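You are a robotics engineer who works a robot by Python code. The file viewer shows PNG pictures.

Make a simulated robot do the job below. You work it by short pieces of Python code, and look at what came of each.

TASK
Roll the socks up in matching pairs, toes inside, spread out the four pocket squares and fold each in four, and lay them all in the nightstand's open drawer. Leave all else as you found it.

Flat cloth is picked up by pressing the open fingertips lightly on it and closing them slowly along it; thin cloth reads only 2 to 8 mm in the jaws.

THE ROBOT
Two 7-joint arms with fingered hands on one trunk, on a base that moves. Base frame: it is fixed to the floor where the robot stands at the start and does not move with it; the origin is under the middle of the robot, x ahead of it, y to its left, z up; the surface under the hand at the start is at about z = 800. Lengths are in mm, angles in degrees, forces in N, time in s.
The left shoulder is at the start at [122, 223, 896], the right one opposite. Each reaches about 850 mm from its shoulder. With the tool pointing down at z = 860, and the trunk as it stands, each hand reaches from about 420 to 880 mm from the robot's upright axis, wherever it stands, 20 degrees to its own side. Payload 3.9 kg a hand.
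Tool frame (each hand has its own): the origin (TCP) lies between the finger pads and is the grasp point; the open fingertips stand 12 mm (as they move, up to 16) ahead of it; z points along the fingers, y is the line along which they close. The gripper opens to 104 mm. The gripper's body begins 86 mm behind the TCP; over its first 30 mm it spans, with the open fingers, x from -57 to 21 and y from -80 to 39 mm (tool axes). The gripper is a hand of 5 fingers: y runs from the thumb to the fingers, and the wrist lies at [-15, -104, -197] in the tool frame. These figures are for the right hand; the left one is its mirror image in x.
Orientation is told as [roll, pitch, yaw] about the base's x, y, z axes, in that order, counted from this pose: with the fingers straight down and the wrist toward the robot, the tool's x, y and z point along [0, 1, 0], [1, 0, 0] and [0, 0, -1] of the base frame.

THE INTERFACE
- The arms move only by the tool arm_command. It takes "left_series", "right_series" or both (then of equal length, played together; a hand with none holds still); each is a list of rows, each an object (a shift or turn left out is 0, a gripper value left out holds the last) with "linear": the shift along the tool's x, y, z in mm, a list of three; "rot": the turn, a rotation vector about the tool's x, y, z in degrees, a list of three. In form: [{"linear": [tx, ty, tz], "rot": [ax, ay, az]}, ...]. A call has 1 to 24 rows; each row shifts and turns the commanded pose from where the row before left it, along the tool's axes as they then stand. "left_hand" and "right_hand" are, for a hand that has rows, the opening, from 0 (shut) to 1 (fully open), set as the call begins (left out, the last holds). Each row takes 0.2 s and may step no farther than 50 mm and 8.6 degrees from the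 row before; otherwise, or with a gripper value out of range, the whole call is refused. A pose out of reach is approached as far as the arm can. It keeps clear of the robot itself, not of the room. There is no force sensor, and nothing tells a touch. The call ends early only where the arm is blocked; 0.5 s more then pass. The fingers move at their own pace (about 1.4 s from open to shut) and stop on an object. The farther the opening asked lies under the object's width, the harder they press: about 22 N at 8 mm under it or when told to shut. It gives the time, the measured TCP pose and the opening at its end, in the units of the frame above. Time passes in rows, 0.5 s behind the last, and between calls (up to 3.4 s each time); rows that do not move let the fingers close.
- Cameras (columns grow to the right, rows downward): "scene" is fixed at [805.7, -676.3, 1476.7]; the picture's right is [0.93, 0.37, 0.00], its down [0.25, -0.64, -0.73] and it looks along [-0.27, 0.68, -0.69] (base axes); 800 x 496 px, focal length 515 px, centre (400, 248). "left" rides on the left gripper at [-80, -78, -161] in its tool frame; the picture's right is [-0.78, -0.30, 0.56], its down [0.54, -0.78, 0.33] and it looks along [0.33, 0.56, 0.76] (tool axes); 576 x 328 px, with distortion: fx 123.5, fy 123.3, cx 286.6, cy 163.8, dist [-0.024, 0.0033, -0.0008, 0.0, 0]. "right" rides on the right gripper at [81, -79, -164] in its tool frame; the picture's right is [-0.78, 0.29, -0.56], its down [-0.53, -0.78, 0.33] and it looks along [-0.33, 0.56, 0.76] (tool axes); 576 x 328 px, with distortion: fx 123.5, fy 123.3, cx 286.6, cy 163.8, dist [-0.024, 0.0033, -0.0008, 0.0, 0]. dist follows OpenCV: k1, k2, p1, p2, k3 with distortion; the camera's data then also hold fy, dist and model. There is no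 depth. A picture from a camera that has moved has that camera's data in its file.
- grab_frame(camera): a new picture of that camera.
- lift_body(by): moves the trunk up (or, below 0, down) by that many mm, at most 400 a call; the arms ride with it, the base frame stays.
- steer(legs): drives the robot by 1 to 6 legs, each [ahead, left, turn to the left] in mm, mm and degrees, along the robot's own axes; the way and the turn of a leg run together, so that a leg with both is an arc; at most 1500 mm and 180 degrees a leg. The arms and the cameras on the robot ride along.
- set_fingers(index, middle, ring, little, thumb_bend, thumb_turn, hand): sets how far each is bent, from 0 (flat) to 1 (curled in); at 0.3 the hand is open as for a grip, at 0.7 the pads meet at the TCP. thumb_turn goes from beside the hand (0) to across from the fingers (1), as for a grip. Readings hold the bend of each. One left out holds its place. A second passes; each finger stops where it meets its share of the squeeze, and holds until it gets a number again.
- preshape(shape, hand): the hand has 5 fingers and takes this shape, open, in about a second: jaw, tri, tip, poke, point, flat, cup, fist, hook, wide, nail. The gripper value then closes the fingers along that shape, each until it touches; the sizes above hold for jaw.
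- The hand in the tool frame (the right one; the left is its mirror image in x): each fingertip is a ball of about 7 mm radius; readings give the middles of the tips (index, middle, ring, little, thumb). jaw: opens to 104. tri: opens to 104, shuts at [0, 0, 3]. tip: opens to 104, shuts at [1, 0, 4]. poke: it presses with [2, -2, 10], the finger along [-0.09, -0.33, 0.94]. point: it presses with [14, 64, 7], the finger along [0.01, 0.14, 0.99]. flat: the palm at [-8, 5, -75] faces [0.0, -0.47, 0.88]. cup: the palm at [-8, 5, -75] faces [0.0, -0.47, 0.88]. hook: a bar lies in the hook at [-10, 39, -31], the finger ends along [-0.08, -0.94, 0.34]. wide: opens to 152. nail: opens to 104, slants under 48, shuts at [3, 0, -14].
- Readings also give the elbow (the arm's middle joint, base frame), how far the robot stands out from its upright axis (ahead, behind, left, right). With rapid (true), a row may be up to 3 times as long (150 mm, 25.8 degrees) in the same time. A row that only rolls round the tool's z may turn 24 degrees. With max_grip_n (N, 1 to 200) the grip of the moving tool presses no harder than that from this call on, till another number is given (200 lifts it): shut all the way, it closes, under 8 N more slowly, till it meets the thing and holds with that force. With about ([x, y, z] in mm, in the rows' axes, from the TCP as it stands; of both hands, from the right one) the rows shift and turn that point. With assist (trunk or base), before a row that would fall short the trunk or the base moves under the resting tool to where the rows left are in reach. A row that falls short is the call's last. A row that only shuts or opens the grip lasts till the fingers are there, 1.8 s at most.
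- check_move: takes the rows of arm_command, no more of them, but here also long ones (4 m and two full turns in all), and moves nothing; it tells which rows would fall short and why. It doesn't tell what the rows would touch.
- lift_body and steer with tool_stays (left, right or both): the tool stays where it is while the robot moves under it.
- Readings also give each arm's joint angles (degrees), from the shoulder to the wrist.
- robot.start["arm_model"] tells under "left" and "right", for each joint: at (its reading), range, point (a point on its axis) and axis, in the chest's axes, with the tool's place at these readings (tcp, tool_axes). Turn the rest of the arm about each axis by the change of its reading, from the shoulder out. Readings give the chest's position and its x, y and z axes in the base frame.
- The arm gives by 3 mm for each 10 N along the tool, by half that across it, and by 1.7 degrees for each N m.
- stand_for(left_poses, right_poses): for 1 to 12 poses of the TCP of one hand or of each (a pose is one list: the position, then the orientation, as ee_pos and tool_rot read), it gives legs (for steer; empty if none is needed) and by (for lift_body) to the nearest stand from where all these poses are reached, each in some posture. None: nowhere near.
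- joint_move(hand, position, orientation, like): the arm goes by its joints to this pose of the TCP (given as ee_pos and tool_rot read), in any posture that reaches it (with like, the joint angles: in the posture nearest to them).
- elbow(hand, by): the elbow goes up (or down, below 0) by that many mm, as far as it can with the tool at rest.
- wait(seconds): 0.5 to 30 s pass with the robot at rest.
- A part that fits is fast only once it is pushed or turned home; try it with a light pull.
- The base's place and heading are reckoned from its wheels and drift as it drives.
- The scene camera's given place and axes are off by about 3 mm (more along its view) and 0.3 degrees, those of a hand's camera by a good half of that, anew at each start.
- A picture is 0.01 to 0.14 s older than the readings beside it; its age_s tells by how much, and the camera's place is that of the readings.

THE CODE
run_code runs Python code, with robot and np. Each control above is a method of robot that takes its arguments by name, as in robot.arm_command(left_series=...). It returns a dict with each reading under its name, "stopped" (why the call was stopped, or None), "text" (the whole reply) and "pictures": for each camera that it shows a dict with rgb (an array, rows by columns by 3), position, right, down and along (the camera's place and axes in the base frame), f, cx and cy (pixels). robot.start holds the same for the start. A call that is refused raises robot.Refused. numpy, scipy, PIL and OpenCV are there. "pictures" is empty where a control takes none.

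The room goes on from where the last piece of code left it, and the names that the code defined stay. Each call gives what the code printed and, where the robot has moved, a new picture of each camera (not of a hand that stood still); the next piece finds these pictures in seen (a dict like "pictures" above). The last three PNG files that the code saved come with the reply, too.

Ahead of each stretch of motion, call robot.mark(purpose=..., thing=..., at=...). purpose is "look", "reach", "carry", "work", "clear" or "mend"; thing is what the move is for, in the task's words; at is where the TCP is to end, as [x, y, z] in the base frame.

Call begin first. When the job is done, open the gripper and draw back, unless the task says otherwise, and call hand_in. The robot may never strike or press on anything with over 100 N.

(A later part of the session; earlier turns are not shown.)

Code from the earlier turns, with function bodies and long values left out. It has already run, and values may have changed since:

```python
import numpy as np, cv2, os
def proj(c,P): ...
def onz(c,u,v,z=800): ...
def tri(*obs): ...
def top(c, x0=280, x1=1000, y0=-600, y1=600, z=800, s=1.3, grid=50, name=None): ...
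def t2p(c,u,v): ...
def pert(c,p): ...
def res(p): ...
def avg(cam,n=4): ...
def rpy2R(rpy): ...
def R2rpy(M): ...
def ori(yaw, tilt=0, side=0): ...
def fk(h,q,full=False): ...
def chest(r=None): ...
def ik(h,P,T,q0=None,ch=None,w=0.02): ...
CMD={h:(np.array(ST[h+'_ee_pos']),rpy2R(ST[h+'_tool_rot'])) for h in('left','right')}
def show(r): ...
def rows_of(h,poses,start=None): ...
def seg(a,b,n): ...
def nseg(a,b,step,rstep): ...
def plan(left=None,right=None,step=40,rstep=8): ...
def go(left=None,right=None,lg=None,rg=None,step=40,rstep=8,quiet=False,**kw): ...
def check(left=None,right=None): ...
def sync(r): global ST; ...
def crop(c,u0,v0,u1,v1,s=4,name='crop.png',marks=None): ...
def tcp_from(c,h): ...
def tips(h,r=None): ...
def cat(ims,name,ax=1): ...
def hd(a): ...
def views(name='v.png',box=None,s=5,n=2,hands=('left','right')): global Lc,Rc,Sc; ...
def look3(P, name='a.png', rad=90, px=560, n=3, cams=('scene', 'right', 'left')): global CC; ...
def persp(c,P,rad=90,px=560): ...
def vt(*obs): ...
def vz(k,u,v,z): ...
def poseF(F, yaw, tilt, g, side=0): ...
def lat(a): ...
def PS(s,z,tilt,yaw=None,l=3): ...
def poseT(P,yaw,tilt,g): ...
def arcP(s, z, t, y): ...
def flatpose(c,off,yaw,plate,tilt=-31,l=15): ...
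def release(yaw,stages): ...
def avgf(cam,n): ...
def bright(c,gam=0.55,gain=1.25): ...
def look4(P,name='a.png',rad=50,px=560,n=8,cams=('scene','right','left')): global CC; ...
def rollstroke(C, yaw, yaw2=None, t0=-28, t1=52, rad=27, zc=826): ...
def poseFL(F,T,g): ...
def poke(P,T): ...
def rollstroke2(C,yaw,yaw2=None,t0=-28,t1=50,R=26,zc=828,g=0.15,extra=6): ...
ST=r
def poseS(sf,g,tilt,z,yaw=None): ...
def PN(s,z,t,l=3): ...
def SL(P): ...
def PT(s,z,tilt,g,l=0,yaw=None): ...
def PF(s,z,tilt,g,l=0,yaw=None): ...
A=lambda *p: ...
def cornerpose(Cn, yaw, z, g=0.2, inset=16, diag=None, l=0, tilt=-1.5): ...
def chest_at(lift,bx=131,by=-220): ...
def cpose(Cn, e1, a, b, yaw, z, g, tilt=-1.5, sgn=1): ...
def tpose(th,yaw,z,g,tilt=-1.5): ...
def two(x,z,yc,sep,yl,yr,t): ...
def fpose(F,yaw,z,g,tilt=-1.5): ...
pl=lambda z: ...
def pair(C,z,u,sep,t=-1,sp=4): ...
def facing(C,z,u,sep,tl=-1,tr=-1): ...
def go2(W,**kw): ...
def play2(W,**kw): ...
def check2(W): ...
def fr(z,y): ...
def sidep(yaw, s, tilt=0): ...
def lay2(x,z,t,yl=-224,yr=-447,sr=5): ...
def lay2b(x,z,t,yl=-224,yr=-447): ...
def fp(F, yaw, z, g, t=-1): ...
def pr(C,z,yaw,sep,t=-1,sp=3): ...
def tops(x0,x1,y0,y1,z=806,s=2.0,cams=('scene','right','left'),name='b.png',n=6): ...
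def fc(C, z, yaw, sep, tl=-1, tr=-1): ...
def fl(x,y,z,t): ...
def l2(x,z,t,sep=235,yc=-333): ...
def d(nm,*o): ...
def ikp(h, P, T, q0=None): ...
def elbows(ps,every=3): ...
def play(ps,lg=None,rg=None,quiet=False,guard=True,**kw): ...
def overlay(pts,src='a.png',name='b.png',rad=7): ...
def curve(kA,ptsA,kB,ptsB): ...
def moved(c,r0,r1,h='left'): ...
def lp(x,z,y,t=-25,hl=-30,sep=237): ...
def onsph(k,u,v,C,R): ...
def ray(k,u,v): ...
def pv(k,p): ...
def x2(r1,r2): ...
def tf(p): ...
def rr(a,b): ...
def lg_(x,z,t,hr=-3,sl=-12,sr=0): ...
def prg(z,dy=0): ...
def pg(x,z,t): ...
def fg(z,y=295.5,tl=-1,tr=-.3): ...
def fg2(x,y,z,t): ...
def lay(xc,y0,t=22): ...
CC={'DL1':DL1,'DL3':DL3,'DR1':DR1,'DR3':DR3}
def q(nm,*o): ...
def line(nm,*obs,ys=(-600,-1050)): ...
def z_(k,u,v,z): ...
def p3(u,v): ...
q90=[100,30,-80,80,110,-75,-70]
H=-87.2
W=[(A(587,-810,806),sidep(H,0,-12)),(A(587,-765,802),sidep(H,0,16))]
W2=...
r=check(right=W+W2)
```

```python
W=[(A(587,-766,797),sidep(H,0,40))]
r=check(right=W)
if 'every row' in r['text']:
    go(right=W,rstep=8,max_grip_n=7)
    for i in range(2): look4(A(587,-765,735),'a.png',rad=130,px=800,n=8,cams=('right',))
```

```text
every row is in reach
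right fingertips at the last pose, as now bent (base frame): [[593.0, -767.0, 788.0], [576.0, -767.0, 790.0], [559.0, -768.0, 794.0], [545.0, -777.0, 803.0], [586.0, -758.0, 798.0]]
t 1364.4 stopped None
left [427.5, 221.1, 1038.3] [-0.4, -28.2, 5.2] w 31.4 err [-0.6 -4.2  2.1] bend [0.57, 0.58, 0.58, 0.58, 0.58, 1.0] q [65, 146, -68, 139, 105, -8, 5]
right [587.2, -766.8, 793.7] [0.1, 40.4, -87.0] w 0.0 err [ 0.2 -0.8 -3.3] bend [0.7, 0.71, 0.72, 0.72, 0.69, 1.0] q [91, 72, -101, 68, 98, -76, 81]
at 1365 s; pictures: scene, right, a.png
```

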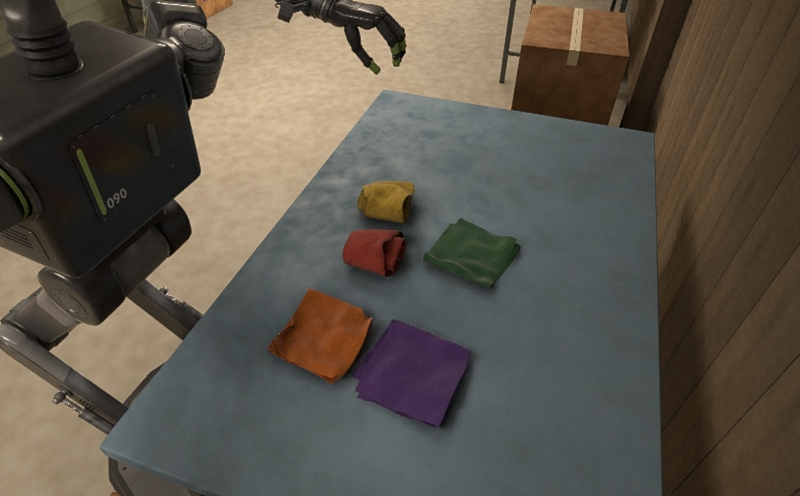

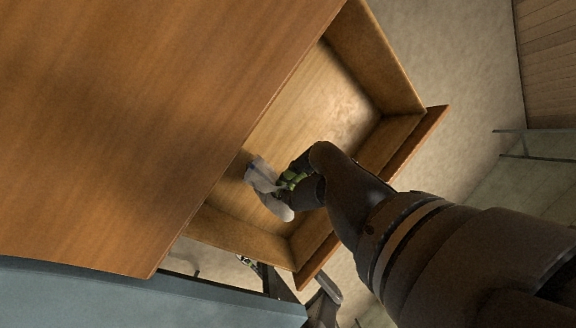

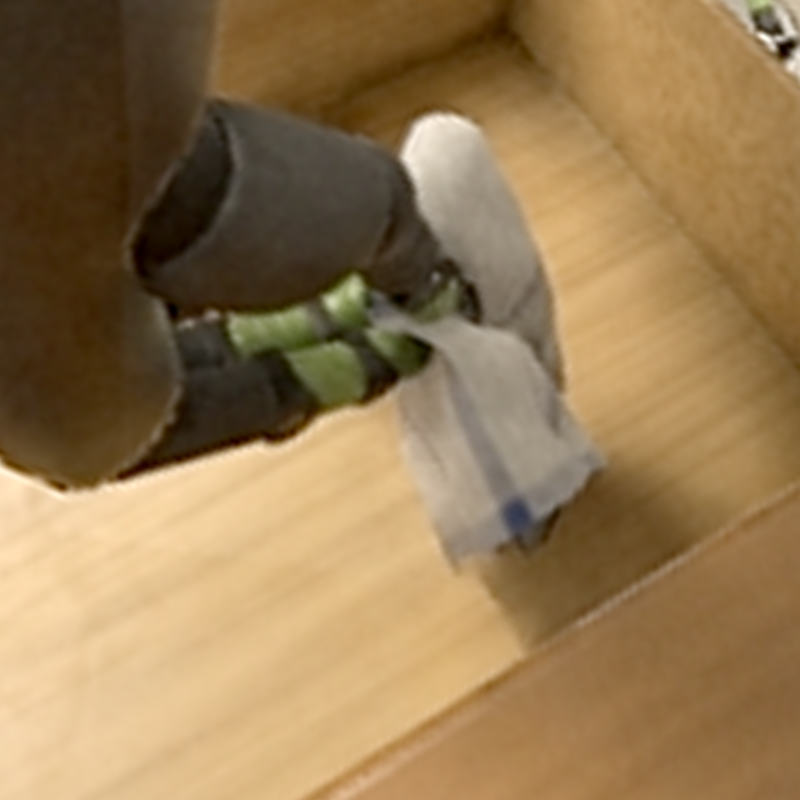

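```python
Pn=np.array(ST['right_ee_pos']);print(CC['right']['position'])
for R in (62,70):
    a=onsph('right',440,118,Pn,R);print('top end',R,a)
a=onsph('right',440,118,Pn,66)[1]
b=onsph('right',549,277,a,62);print('stripe',b)
if b: print('further',onsph('right',565,395,b[1],45))
a2=onsph('right',515,520,Pn,72);print('other end',a2)
print(onsph('right',603,465,a2[0],66),onsph('right',455,570,a2[0],66))
```

```text
[ 668.4 -808.4  968.6]
top end 62 [array([ 582.3, -754. ,  854.2]), array([ 539.7, -727.2,  797.6])]
top end 70 [array([ 589. , -758.3,  863.2]), array([ 532.9, -722.9,  788.6])]
stripe [array([ 597.8, -728.3,  799.5]), array([ 577.5, -705.4,  751.1])]
further [array([ 616.7, -726.1,  759. ]), array([ 606.2, -709.6,  716.7])]
other end [array([ 650.3, -774.6,  827.5]), array([ 639.8, -755.1,  746. ])]
[array([ 658. , -779.4,  892.9]), array([ 642. , -734.6,  775.7])] [array([ 659.7, -797.4,  888.7]), array([ 645.9, -779.9,  761.9])]
at 1365 s; pictures: none, as the robot has not moved
```

```python
W=[(A(575,-766,820),sidep(H,20,22)),(A(565,-766,835),sidep(H,50,5))]
r=check(right=W);print(elbows(plan(None,W)))
if 'every row' in r['text']:
    robot.mark(purpose='mend',thing='folded grey pocket square: uncurl before laying',at=[565,-766,835])
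    go(right=W,rstep=8.5,max_grip_n=7)
    for i in range(2): look4(A(555,-765,775),'a.png',rad=130,px=800,n=8,cams=('right',))
```

```text
every row is in reach
right fingertips at the last pose, as now bent (base frame): [[572.0, -770.0, 834.0], [560.0, -769.0, 821.0], [547.0, -768.0, 810.0], [528.0, -771.0, 807.0], [566.0, -758.0, 830.0]]
{'right': array([[ 254., -780., 1081.],
       [ 192., -792., 1092.],
       [ 154., -793., 1101.],
       [ 145., -793., 1093.]])}
t 1366.9 stopped None
left [427.1, 221.4, 1038.3] [-0.4, -28.2, 5.2] w 31.4 err [-1.  -3.9  2.1] bend [0.57, 0.58, 0.58, 0.58, 0.58, 1.0] q [65, 146, -68, 139, 105, -8, 5]
right [564.9, -767.0, 831.9] [50.3, 3.6, -83.5] w 0.0 err [-0.1 -1.  -3.1] bend [0.7, 0.71, 0.72, 0.72, 0.69, 1.0] q [85, 95, -110, 120, 7, -54, 169]
at 1368 s; pictures: scene, right, a.png
```

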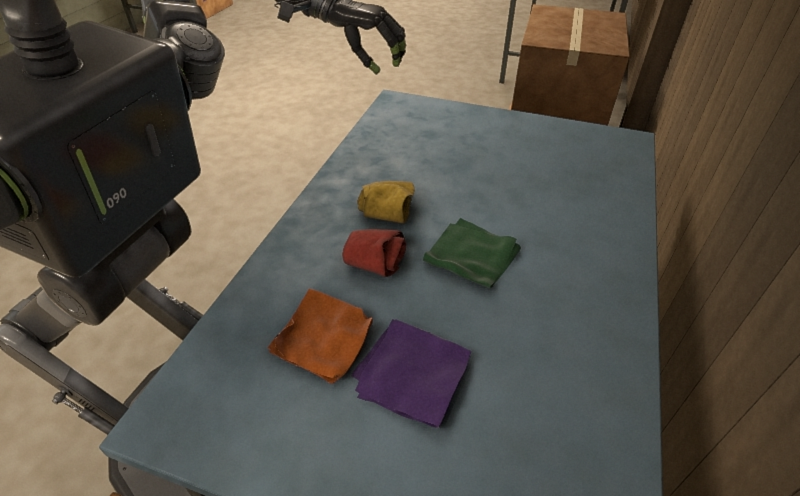

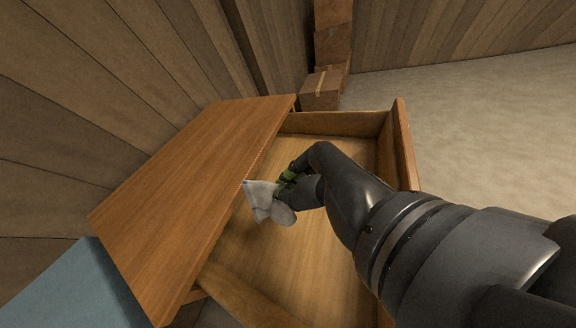

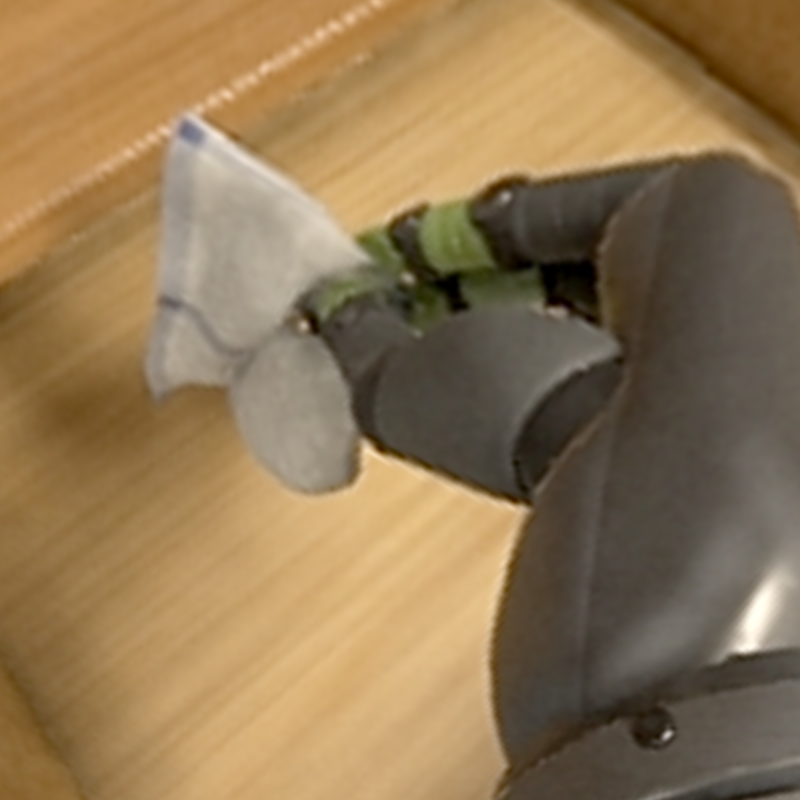

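```python
import inspect
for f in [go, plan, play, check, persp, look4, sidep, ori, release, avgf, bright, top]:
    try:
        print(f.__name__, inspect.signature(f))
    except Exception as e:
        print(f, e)
print(CMD)
c=avgf('right',4) if True else None
print(type(c))
```

```text
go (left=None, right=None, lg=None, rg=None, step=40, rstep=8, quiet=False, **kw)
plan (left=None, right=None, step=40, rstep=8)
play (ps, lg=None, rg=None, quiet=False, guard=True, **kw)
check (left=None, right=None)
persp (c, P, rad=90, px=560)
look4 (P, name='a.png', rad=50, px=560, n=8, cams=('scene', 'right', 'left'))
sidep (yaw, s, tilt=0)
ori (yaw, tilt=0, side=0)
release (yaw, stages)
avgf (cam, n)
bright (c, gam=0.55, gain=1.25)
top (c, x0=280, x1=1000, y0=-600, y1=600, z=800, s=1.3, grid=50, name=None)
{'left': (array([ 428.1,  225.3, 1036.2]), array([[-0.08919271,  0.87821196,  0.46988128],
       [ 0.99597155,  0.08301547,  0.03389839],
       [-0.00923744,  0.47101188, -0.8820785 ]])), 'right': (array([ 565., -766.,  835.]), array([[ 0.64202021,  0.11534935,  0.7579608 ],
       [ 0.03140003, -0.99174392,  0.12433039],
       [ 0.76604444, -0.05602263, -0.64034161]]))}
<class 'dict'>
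at 1368 s; pictures: none, as the robot has not moved
```

```python
from PIL import Image
c=avgf('right',6)
im=bright(c)
print(type(im))
try:
    a=im['rgb'] if isinstance(im,dict) else im
    a=np.array(a)
except Exception as e: print(e)
Image.fromarray(np.clip(a,0,255).astype(np.uint8)).resize((1728,984),Image.LANCZOS).save('r.png')
s=avgf('scene',3)
Image.fromarray(np.clip(s['rgb'],0,255).astype(np.uint8)).resize((1600,992),Image.LANCZOS).save('s.png')
print(c['position'],c['along'])
```

```text
<class 'dict'>
[ 482.1 -707.7 1002.6] [ 0.4282 -0.4619 -0.7767]
at 1368 s; pictures: r.png, s.png
```

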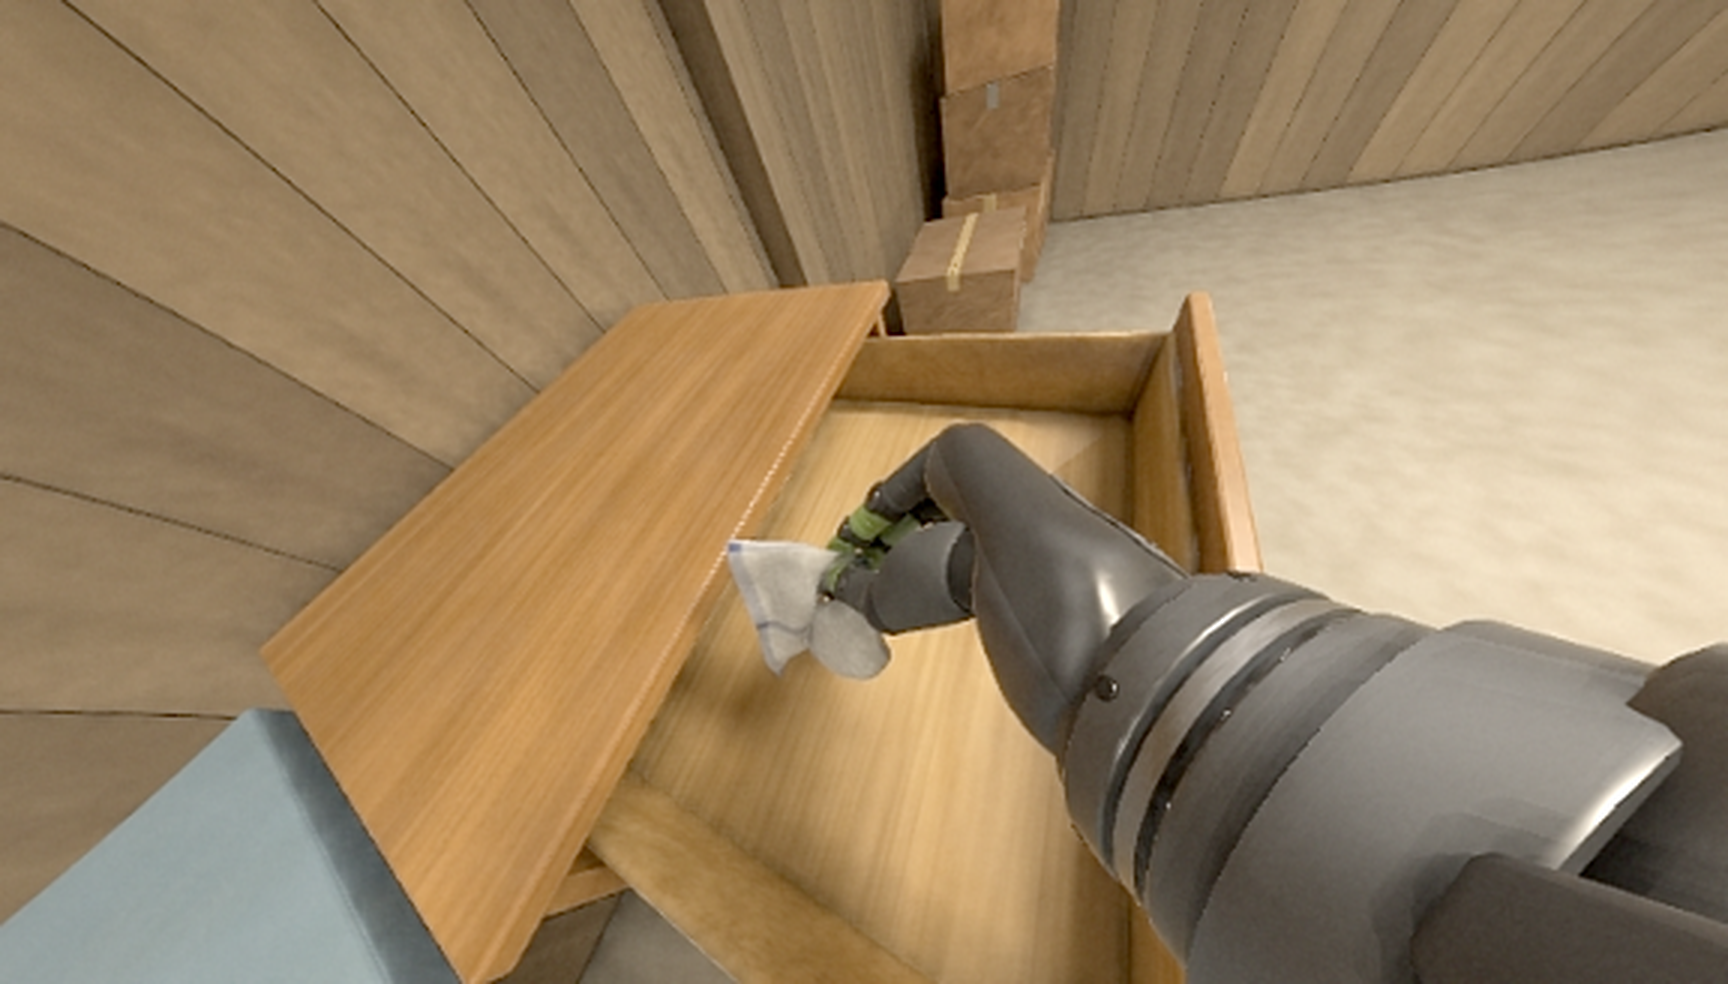

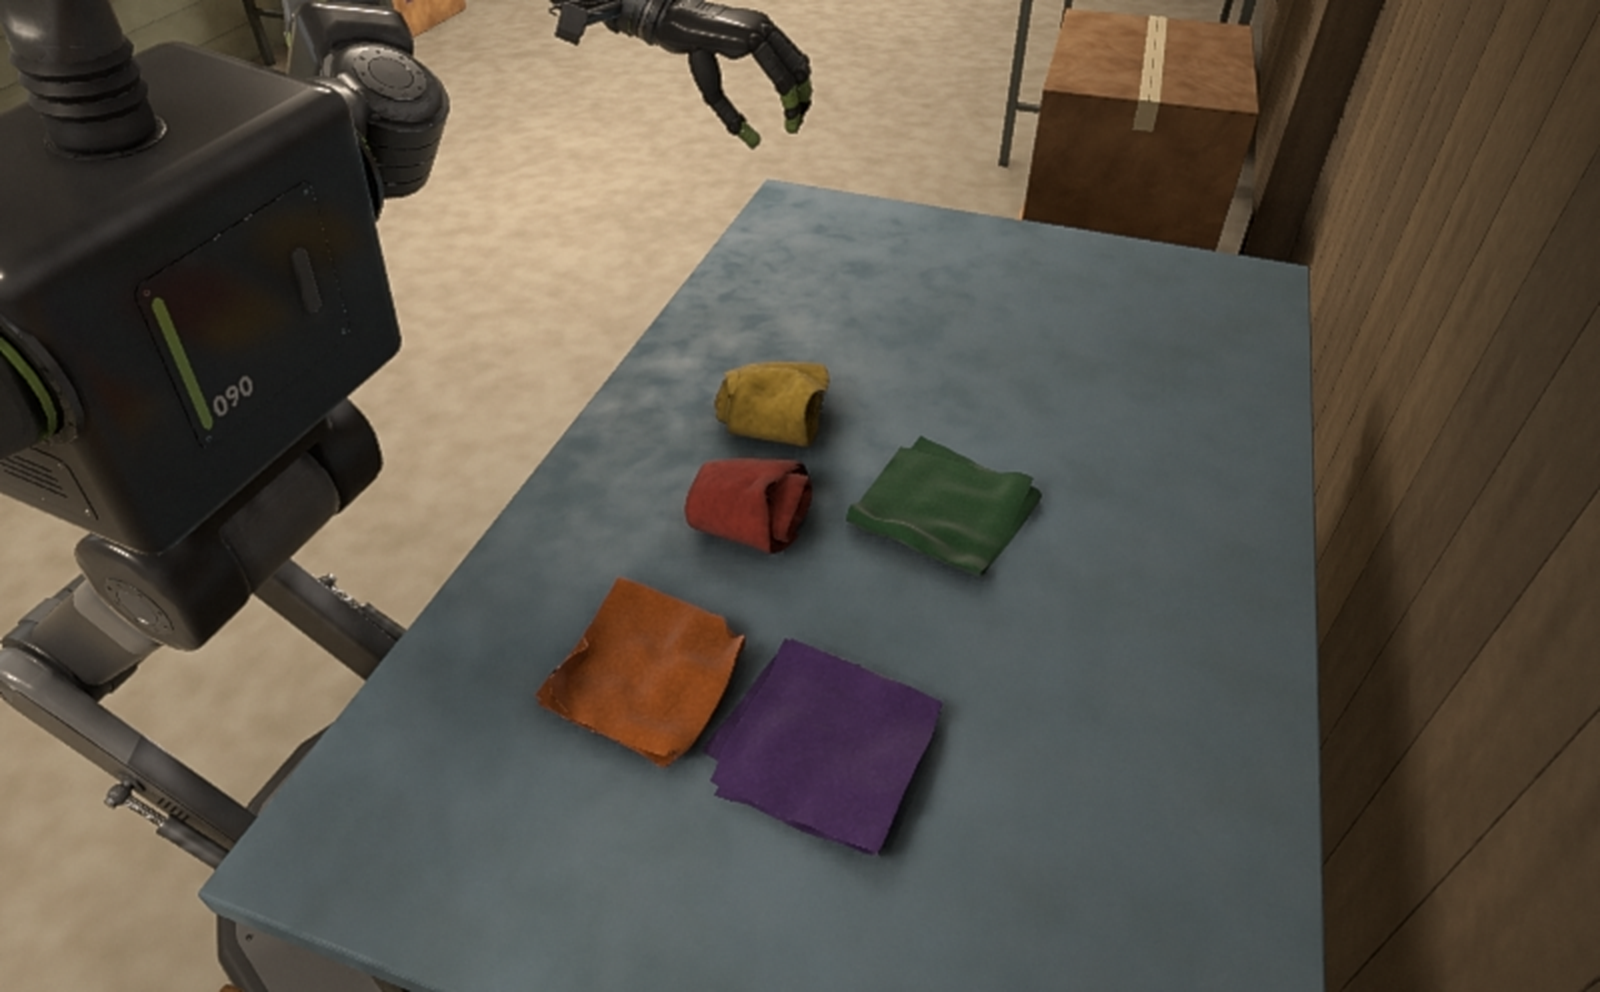

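```python
robot.mark(purpose='carry',thing='folded grey pocket square',at=[587,-765,802])
wp=[(np.array([587,-765,802.]),sidep(H,0,16))]
r=check(right=wp); print(r['text'][:200])
if 'every row' in r['text']:
    r=go(right=wp,step=20,rstep=5)
    c=avgf('right',6)
    P=CMD['right'][0]+np.array([0,20,-50])
    im=persp(bright(c),P,130,900)
    print(type(im))
    (im if isinstance(im,Image.Image) else Image.fromarray(np.clip(im,0,255).astype(np.uint8))).save('a.png')
```

```text
every row is in reach
right fingertips at the last pose, as now bent (base frame): [[593.0, -768.0, 794.0], [576.0, -767.0, 796.0], [559.0, -767.0, 799.0], [544.0, -772.0, 810.0], [585.0, -756.0, 799.0]]
every row is in reach
right fingertips at the last pose, as now bent (base frame): [[593.0, -768.0, 794.0], [576.0, -767.0, 796.0], [559.0, -767.0, 799.0], [544.0, -772.0, 810.0], [585.0, -756.0, 799.
t 1370.2 stopped None
left [427.5, 221.3, 1038.2] [-0.4, -28.2, 5.2] w 31.4 err [-0.6 -4.   2. ] bend [0.57, 0.58, 0.58, 0.58, 0.58, 1.0] q [65, 146, -68, 139, 105, -9, 5]
right [587.1, -766.1, 798.5] [0.1, 16.4, -87.2] w 0.0 err [ 0.1 -1.1 -3.5] bend [0.7, 0.71, 0.72, 0.72, 0.69, 1.0] q [96, 72, -106, 87, 70, -80, 106]
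<class 'PIL.Image.Image'>
at 1371 s; pictures: scene, right, a.png
```

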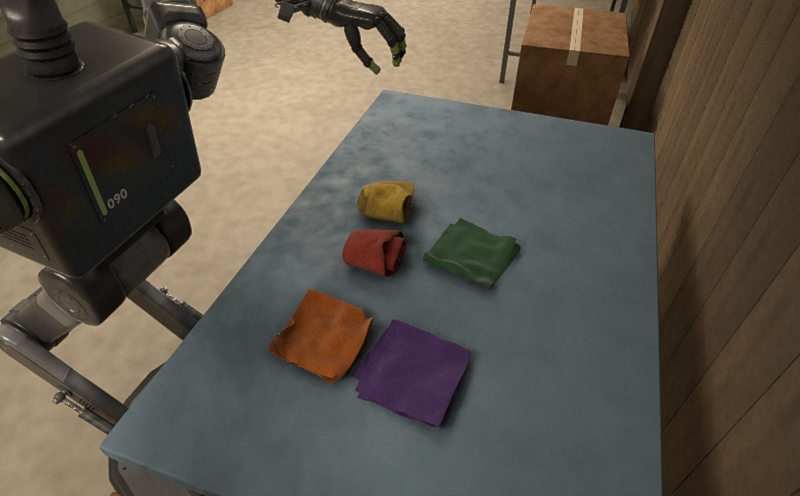

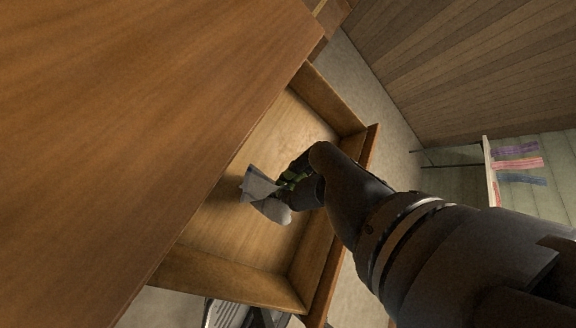

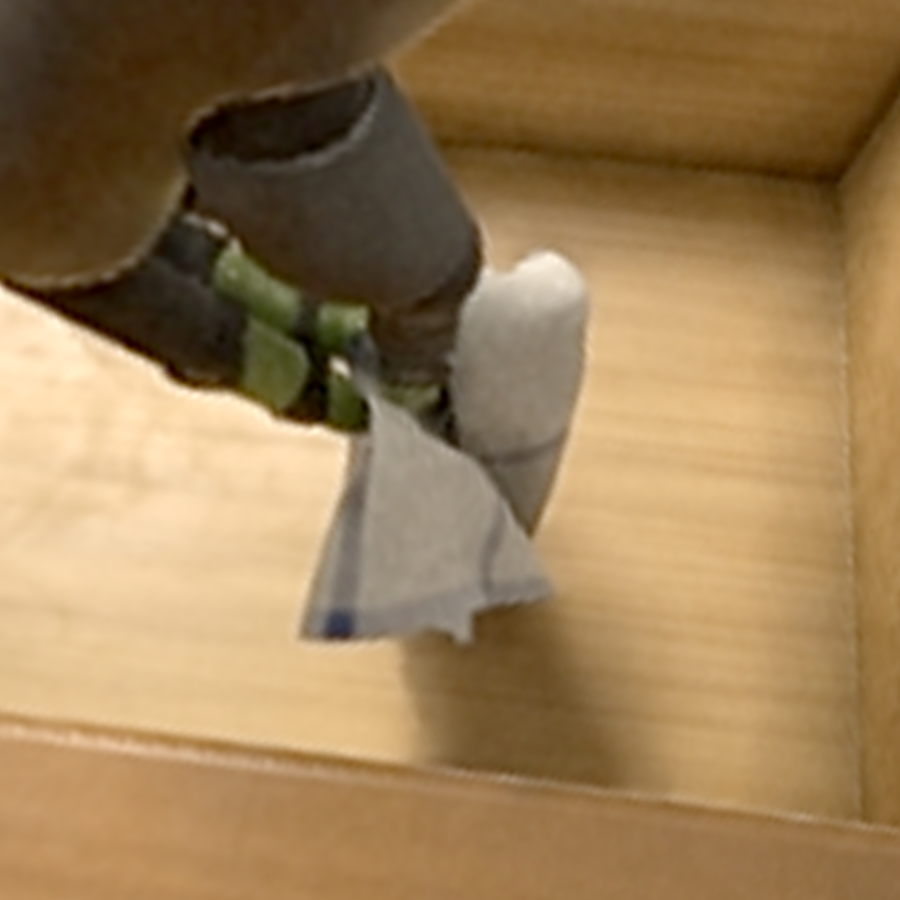

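```python
cl=avgf('left',16)
P=np.array([587,-750,740.])
print(cl['position'],cl['along'], proj(cl,P))
persp(bright(cl),P,160,700).save('b.png')
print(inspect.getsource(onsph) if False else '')
c=avgf('right',12)
print(c['position'])
d('g1',c) if False else None
T=np.array([587,-766,798.5])
im=persp(bright(c),np.array([570,-745,740.]),110,1000); im.save('a.png')
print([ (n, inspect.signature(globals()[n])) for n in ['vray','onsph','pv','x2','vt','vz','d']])
```

```text
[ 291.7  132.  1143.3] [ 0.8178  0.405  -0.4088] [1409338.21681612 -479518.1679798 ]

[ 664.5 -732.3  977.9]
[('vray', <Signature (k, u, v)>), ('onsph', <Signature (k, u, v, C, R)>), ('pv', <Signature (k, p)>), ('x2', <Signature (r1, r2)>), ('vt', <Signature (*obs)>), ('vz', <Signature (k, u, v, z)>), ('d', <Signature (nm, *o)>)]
at 1371 s; pictures: b.png, a.png
```

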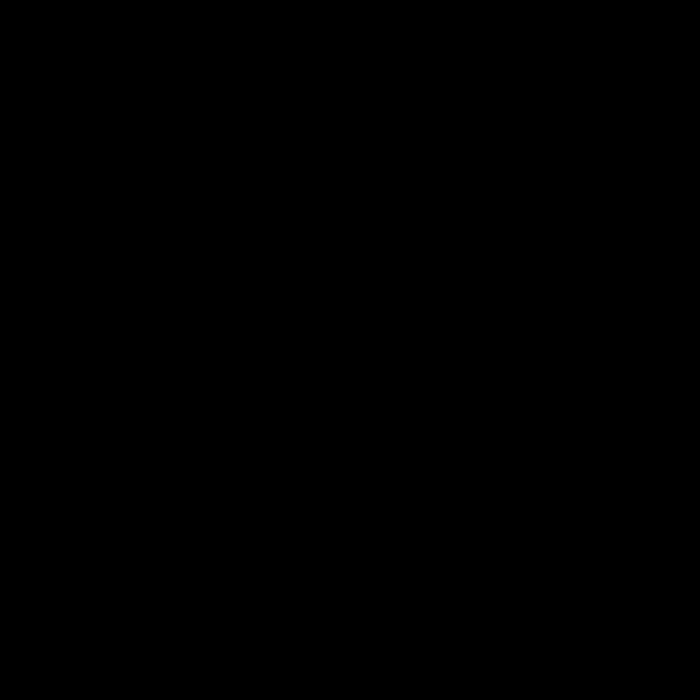

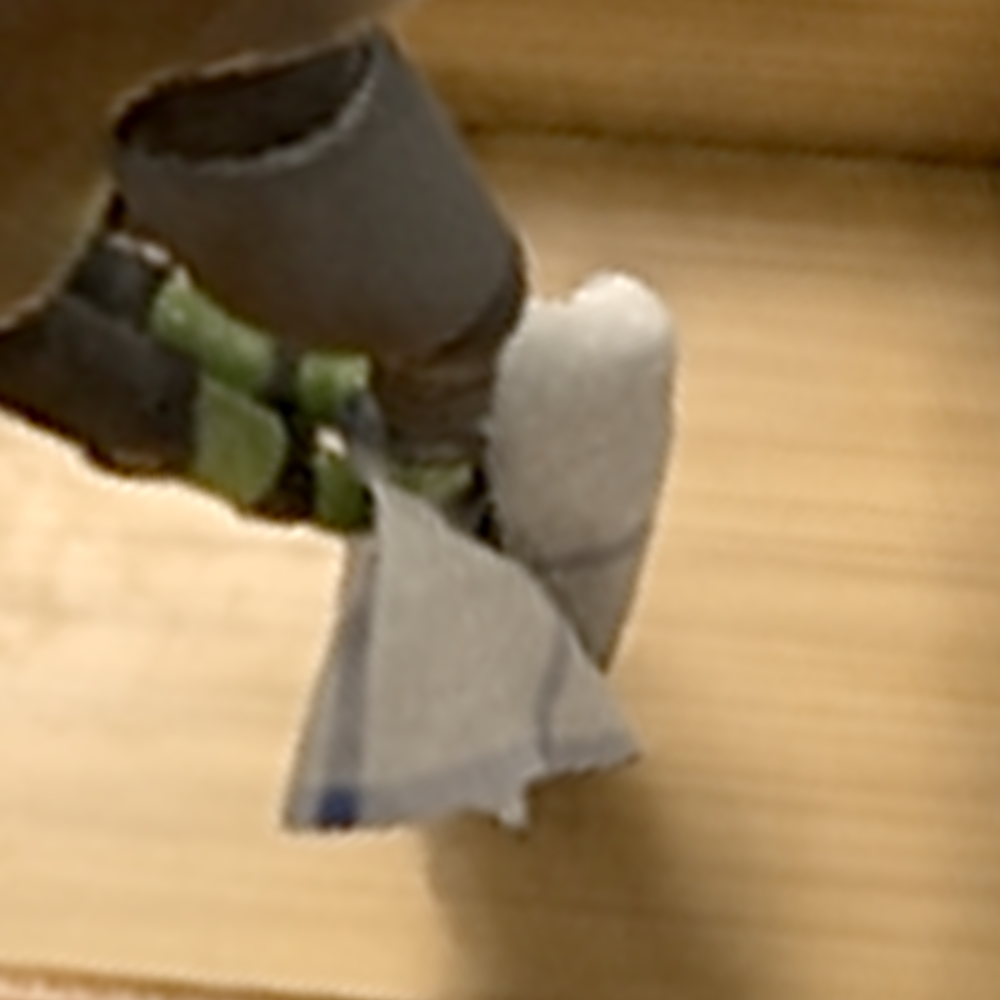

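```python
robot.mark(purpose='carry',thing='folded grey pocket square',at=[603,-808,752])
wp=[(np.array([588,-768,780.]),sidep(H,0,16)),(np.array([595,-780,766.]),sidep(H,0,16)),(np.array([606,-808,754.]),sidep(H,2,15))]
r=check(right=wp)
if 'every row' in r['text']:
    r=go(right=wp,step=12,rstep=5)
    c=avgf('right',10)
    persp(bright(c),np.array([585,-775,700.]),130,1000).save('a.png')
    print(c['position'])
```

```text
every row is in reach
right fingertips at the last pose, as now bent (base frame): [[612.0, -811.0, 746.0], [595.0, -810.0, 747.0], [578.0, -810.0, 750.0], [563.0, -815.0, 760.0], [605.0, -799.0, 750.0]]
t 1372.9 stopped None
left [427.5, 221.2, 1038.3] [-0.4, -28.2, 5.2] w 31.4 err [-0.6 -4.1  2.1] bend [0.57, 0.58, 0.58, 0.58, 0.58, 1.0] q [65, 146, -68, 139, 105, -9, 5]
right [606.4, -808.7, 750.5] [2.1, 15.2, -86.6] w 0.0 err [ 0.4 -0.7 -3.5] bend [0.7, 0.71, 0.72, 0.72, 0.69, 1.0] q [89, 68, -106, 74, 70, -69, 101]
[ 677.8 -771.7  931.5]
at 1373 s; pictures: scene, right, a.png
```

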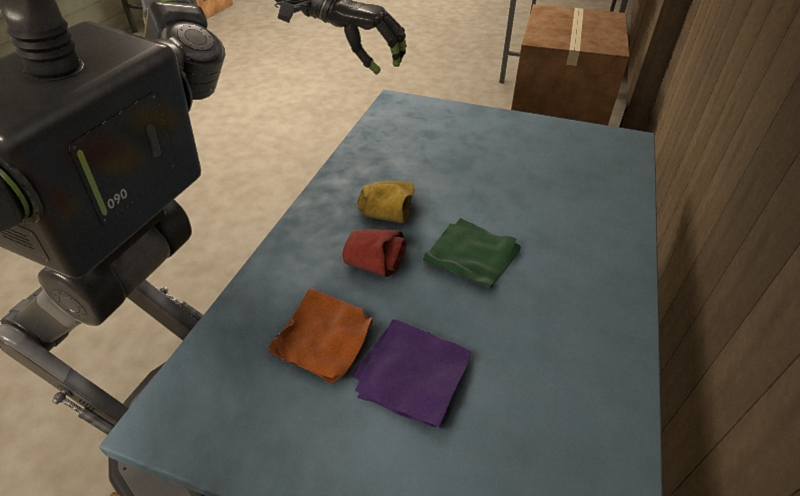

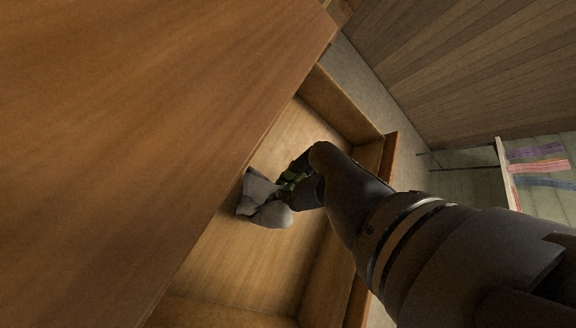

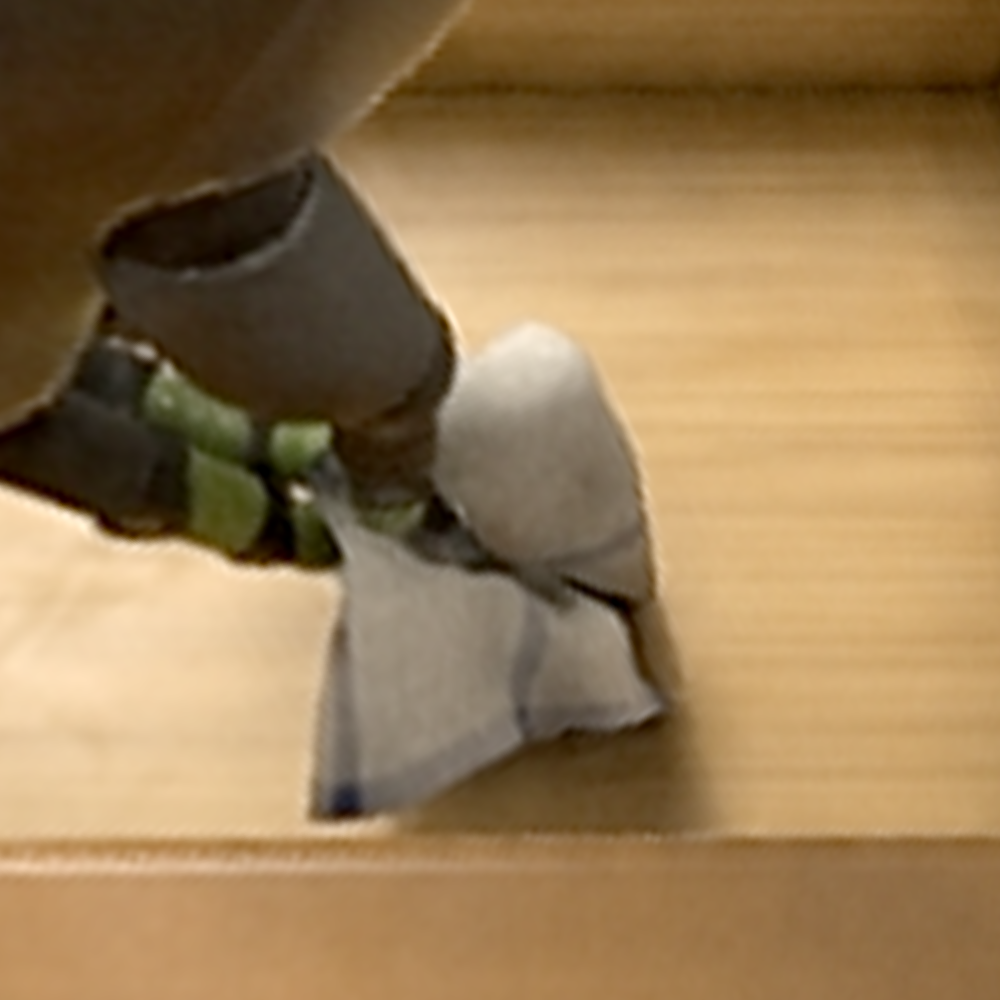

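```python
robot.mark(purpose='carry',thing='folded grey pocket square',at=[620,-905,702])
wp=[(np.array([614,-858,736.]),sidep(H,6,13)),(np.array([620,-905,702.]),sidep(H,11,10))]
r=check(right=wp)
if 'every row' in r['text']:
    r=go(right=wp,step=14,rstep=5)
    c=avgf('right',10)
    persp(bright(c),np.array([605,-850,670.]),130,1000).save('a.png')
    print(c['position'])
```

```text
every row is in reach
right fingertips at the last pose, as now bent (base frame): [[627.0, -908.0, 695.0], [610.0, -907.0, 693.0], [593.0, -906.0, 693.0], [576.0, -910.0, 701.0], [619.0, -896.0, 697.0]]
t 1375.3 stopped None
left [427.5, 221.1, 1038.3] [-0.4, -28.2, 5.2] w 31.4 err [-0.6 -4.2  2.1] bend [0.57, 0.58, 0.58, 0.58, 0.58, 1.0] q [65, 146, -68, 139, 105, -9, 5]
right [620.6, -905.3, 697.6] [11.4, 10.0, -85.2] w 0.0 err [ 0.6 -0.3 -4.4] bend [0.7, 0.71, 0.72, 0.72, 0.69, 1.0] q [79, 65, -107, 54, 72, -46, 96]
[ 662.1 -854.1  884. ]
at 1375 s; pictures: scene, right, a.png
```

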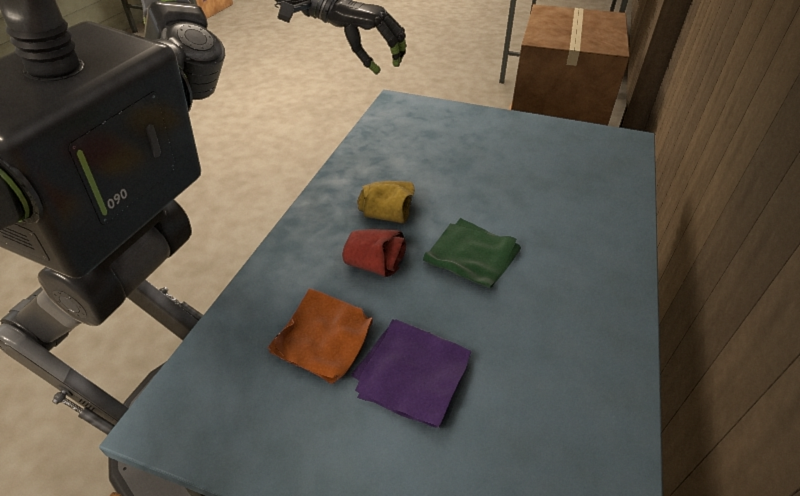

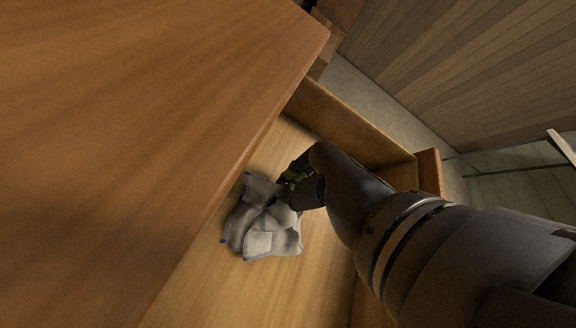

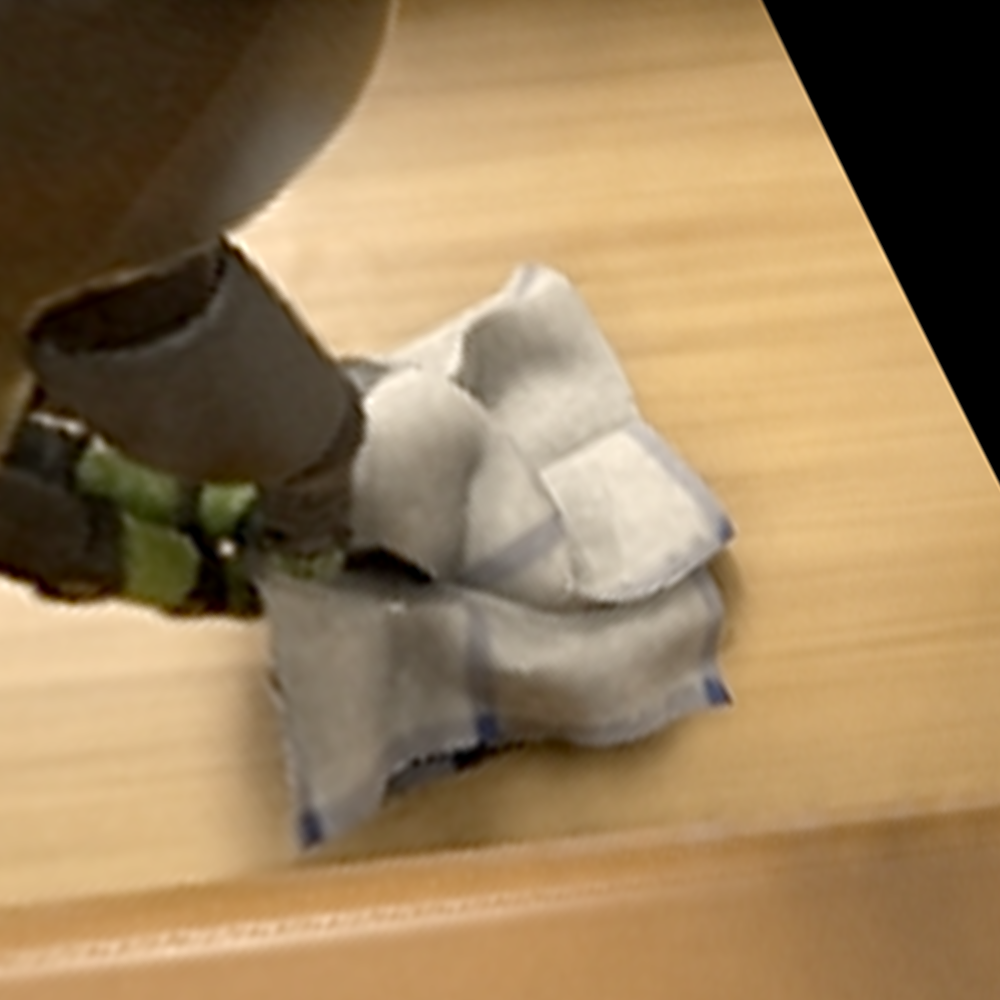

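```python
c=avgf('right',16)
G1=c
top(bright(c),490,710,-980,-720,z=660,s=4,grid=20,name='a.png')
```

```text
at 1375 s; pictures: a.png
```

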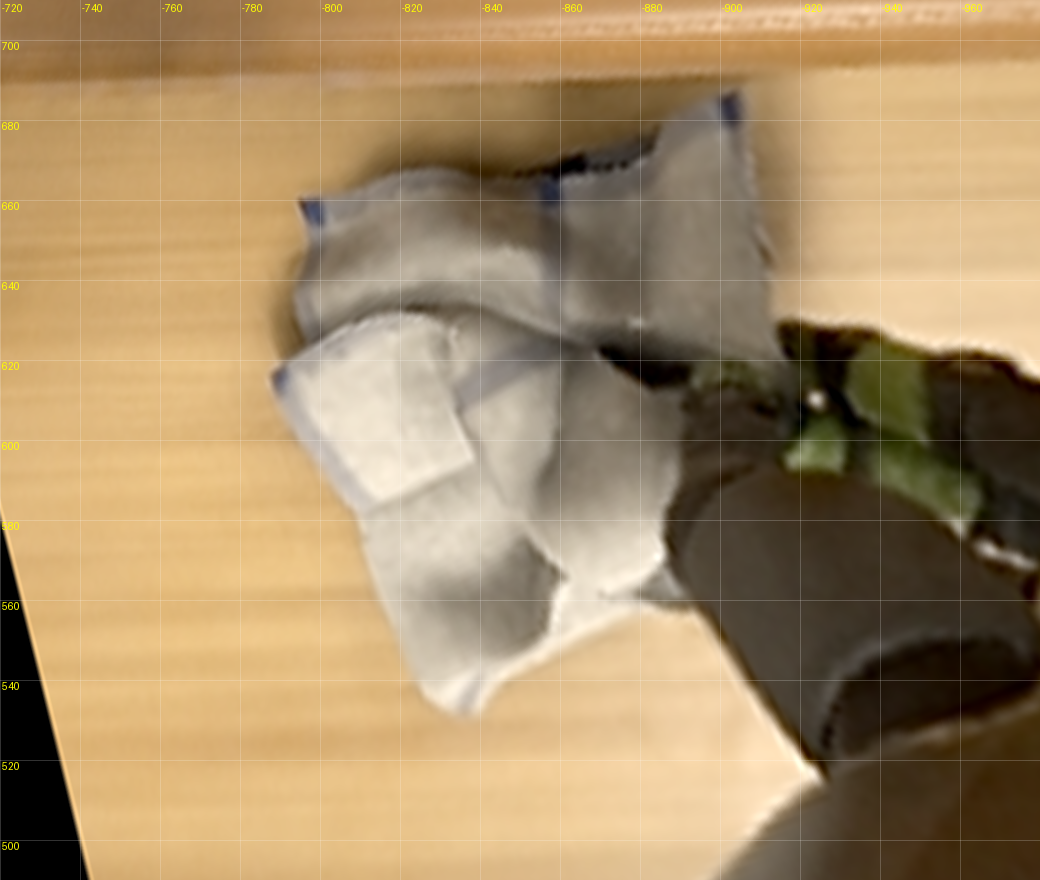

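```python
robot.mark(purpose='carry',thing='folded grey pocket square',at=[627,-965,682])
wp=[(np.array([624,-935,690.]),sidep(H,13,8)),(np.array([627,-965,683.]),sidep(H,15,4))]
r=check(right=wp)
if 'every row' in r['text']:
    r=go(right=wp,step=14,rstep=5)
    c=avgf('right',12)
    persp(bright(c),np.array([612,-905,665.]),130,1000).save('b.png')
    top(bright(c),500,720,-1040,-780,z=660,s=4,grid=20,name='a.png')
    print(c['position'])
```

```text
every row is in reach
right fingertips at the last pose, as now bent (base frame): [[634.0, -968.0, 676.0], [617.0, -967.0, 673.0], [600.0, -966.0, 671.0], [583.0, -969.0, 679.0], [626.0, -956.0, 676.0]]
t 1377.2 stopped None
left [427.6, 221.0, 1038.3] [-0.3, -28.2, 5.2] w 31.4 err [-0.5 -4.3  2.1] bend [0.57, 0.58, 0.58, 0.58, 0.58, 1.0] q [65, 146, -68, 139, 105, -9, 5]
right [626.9, -964.9, 678.2] [15.1, 4.3, -86.3] w 0.0 err [-0.1  0.1 -4.8] bend [0.7, 0.71, 0.72, 0.72, 0.69, 1.0] q [72, 59, -104, 36, 76, -36, 90]
[ 657.  -897.1  861.8]
at 1377 s; pictures: scene, right, b.png, a.png
```

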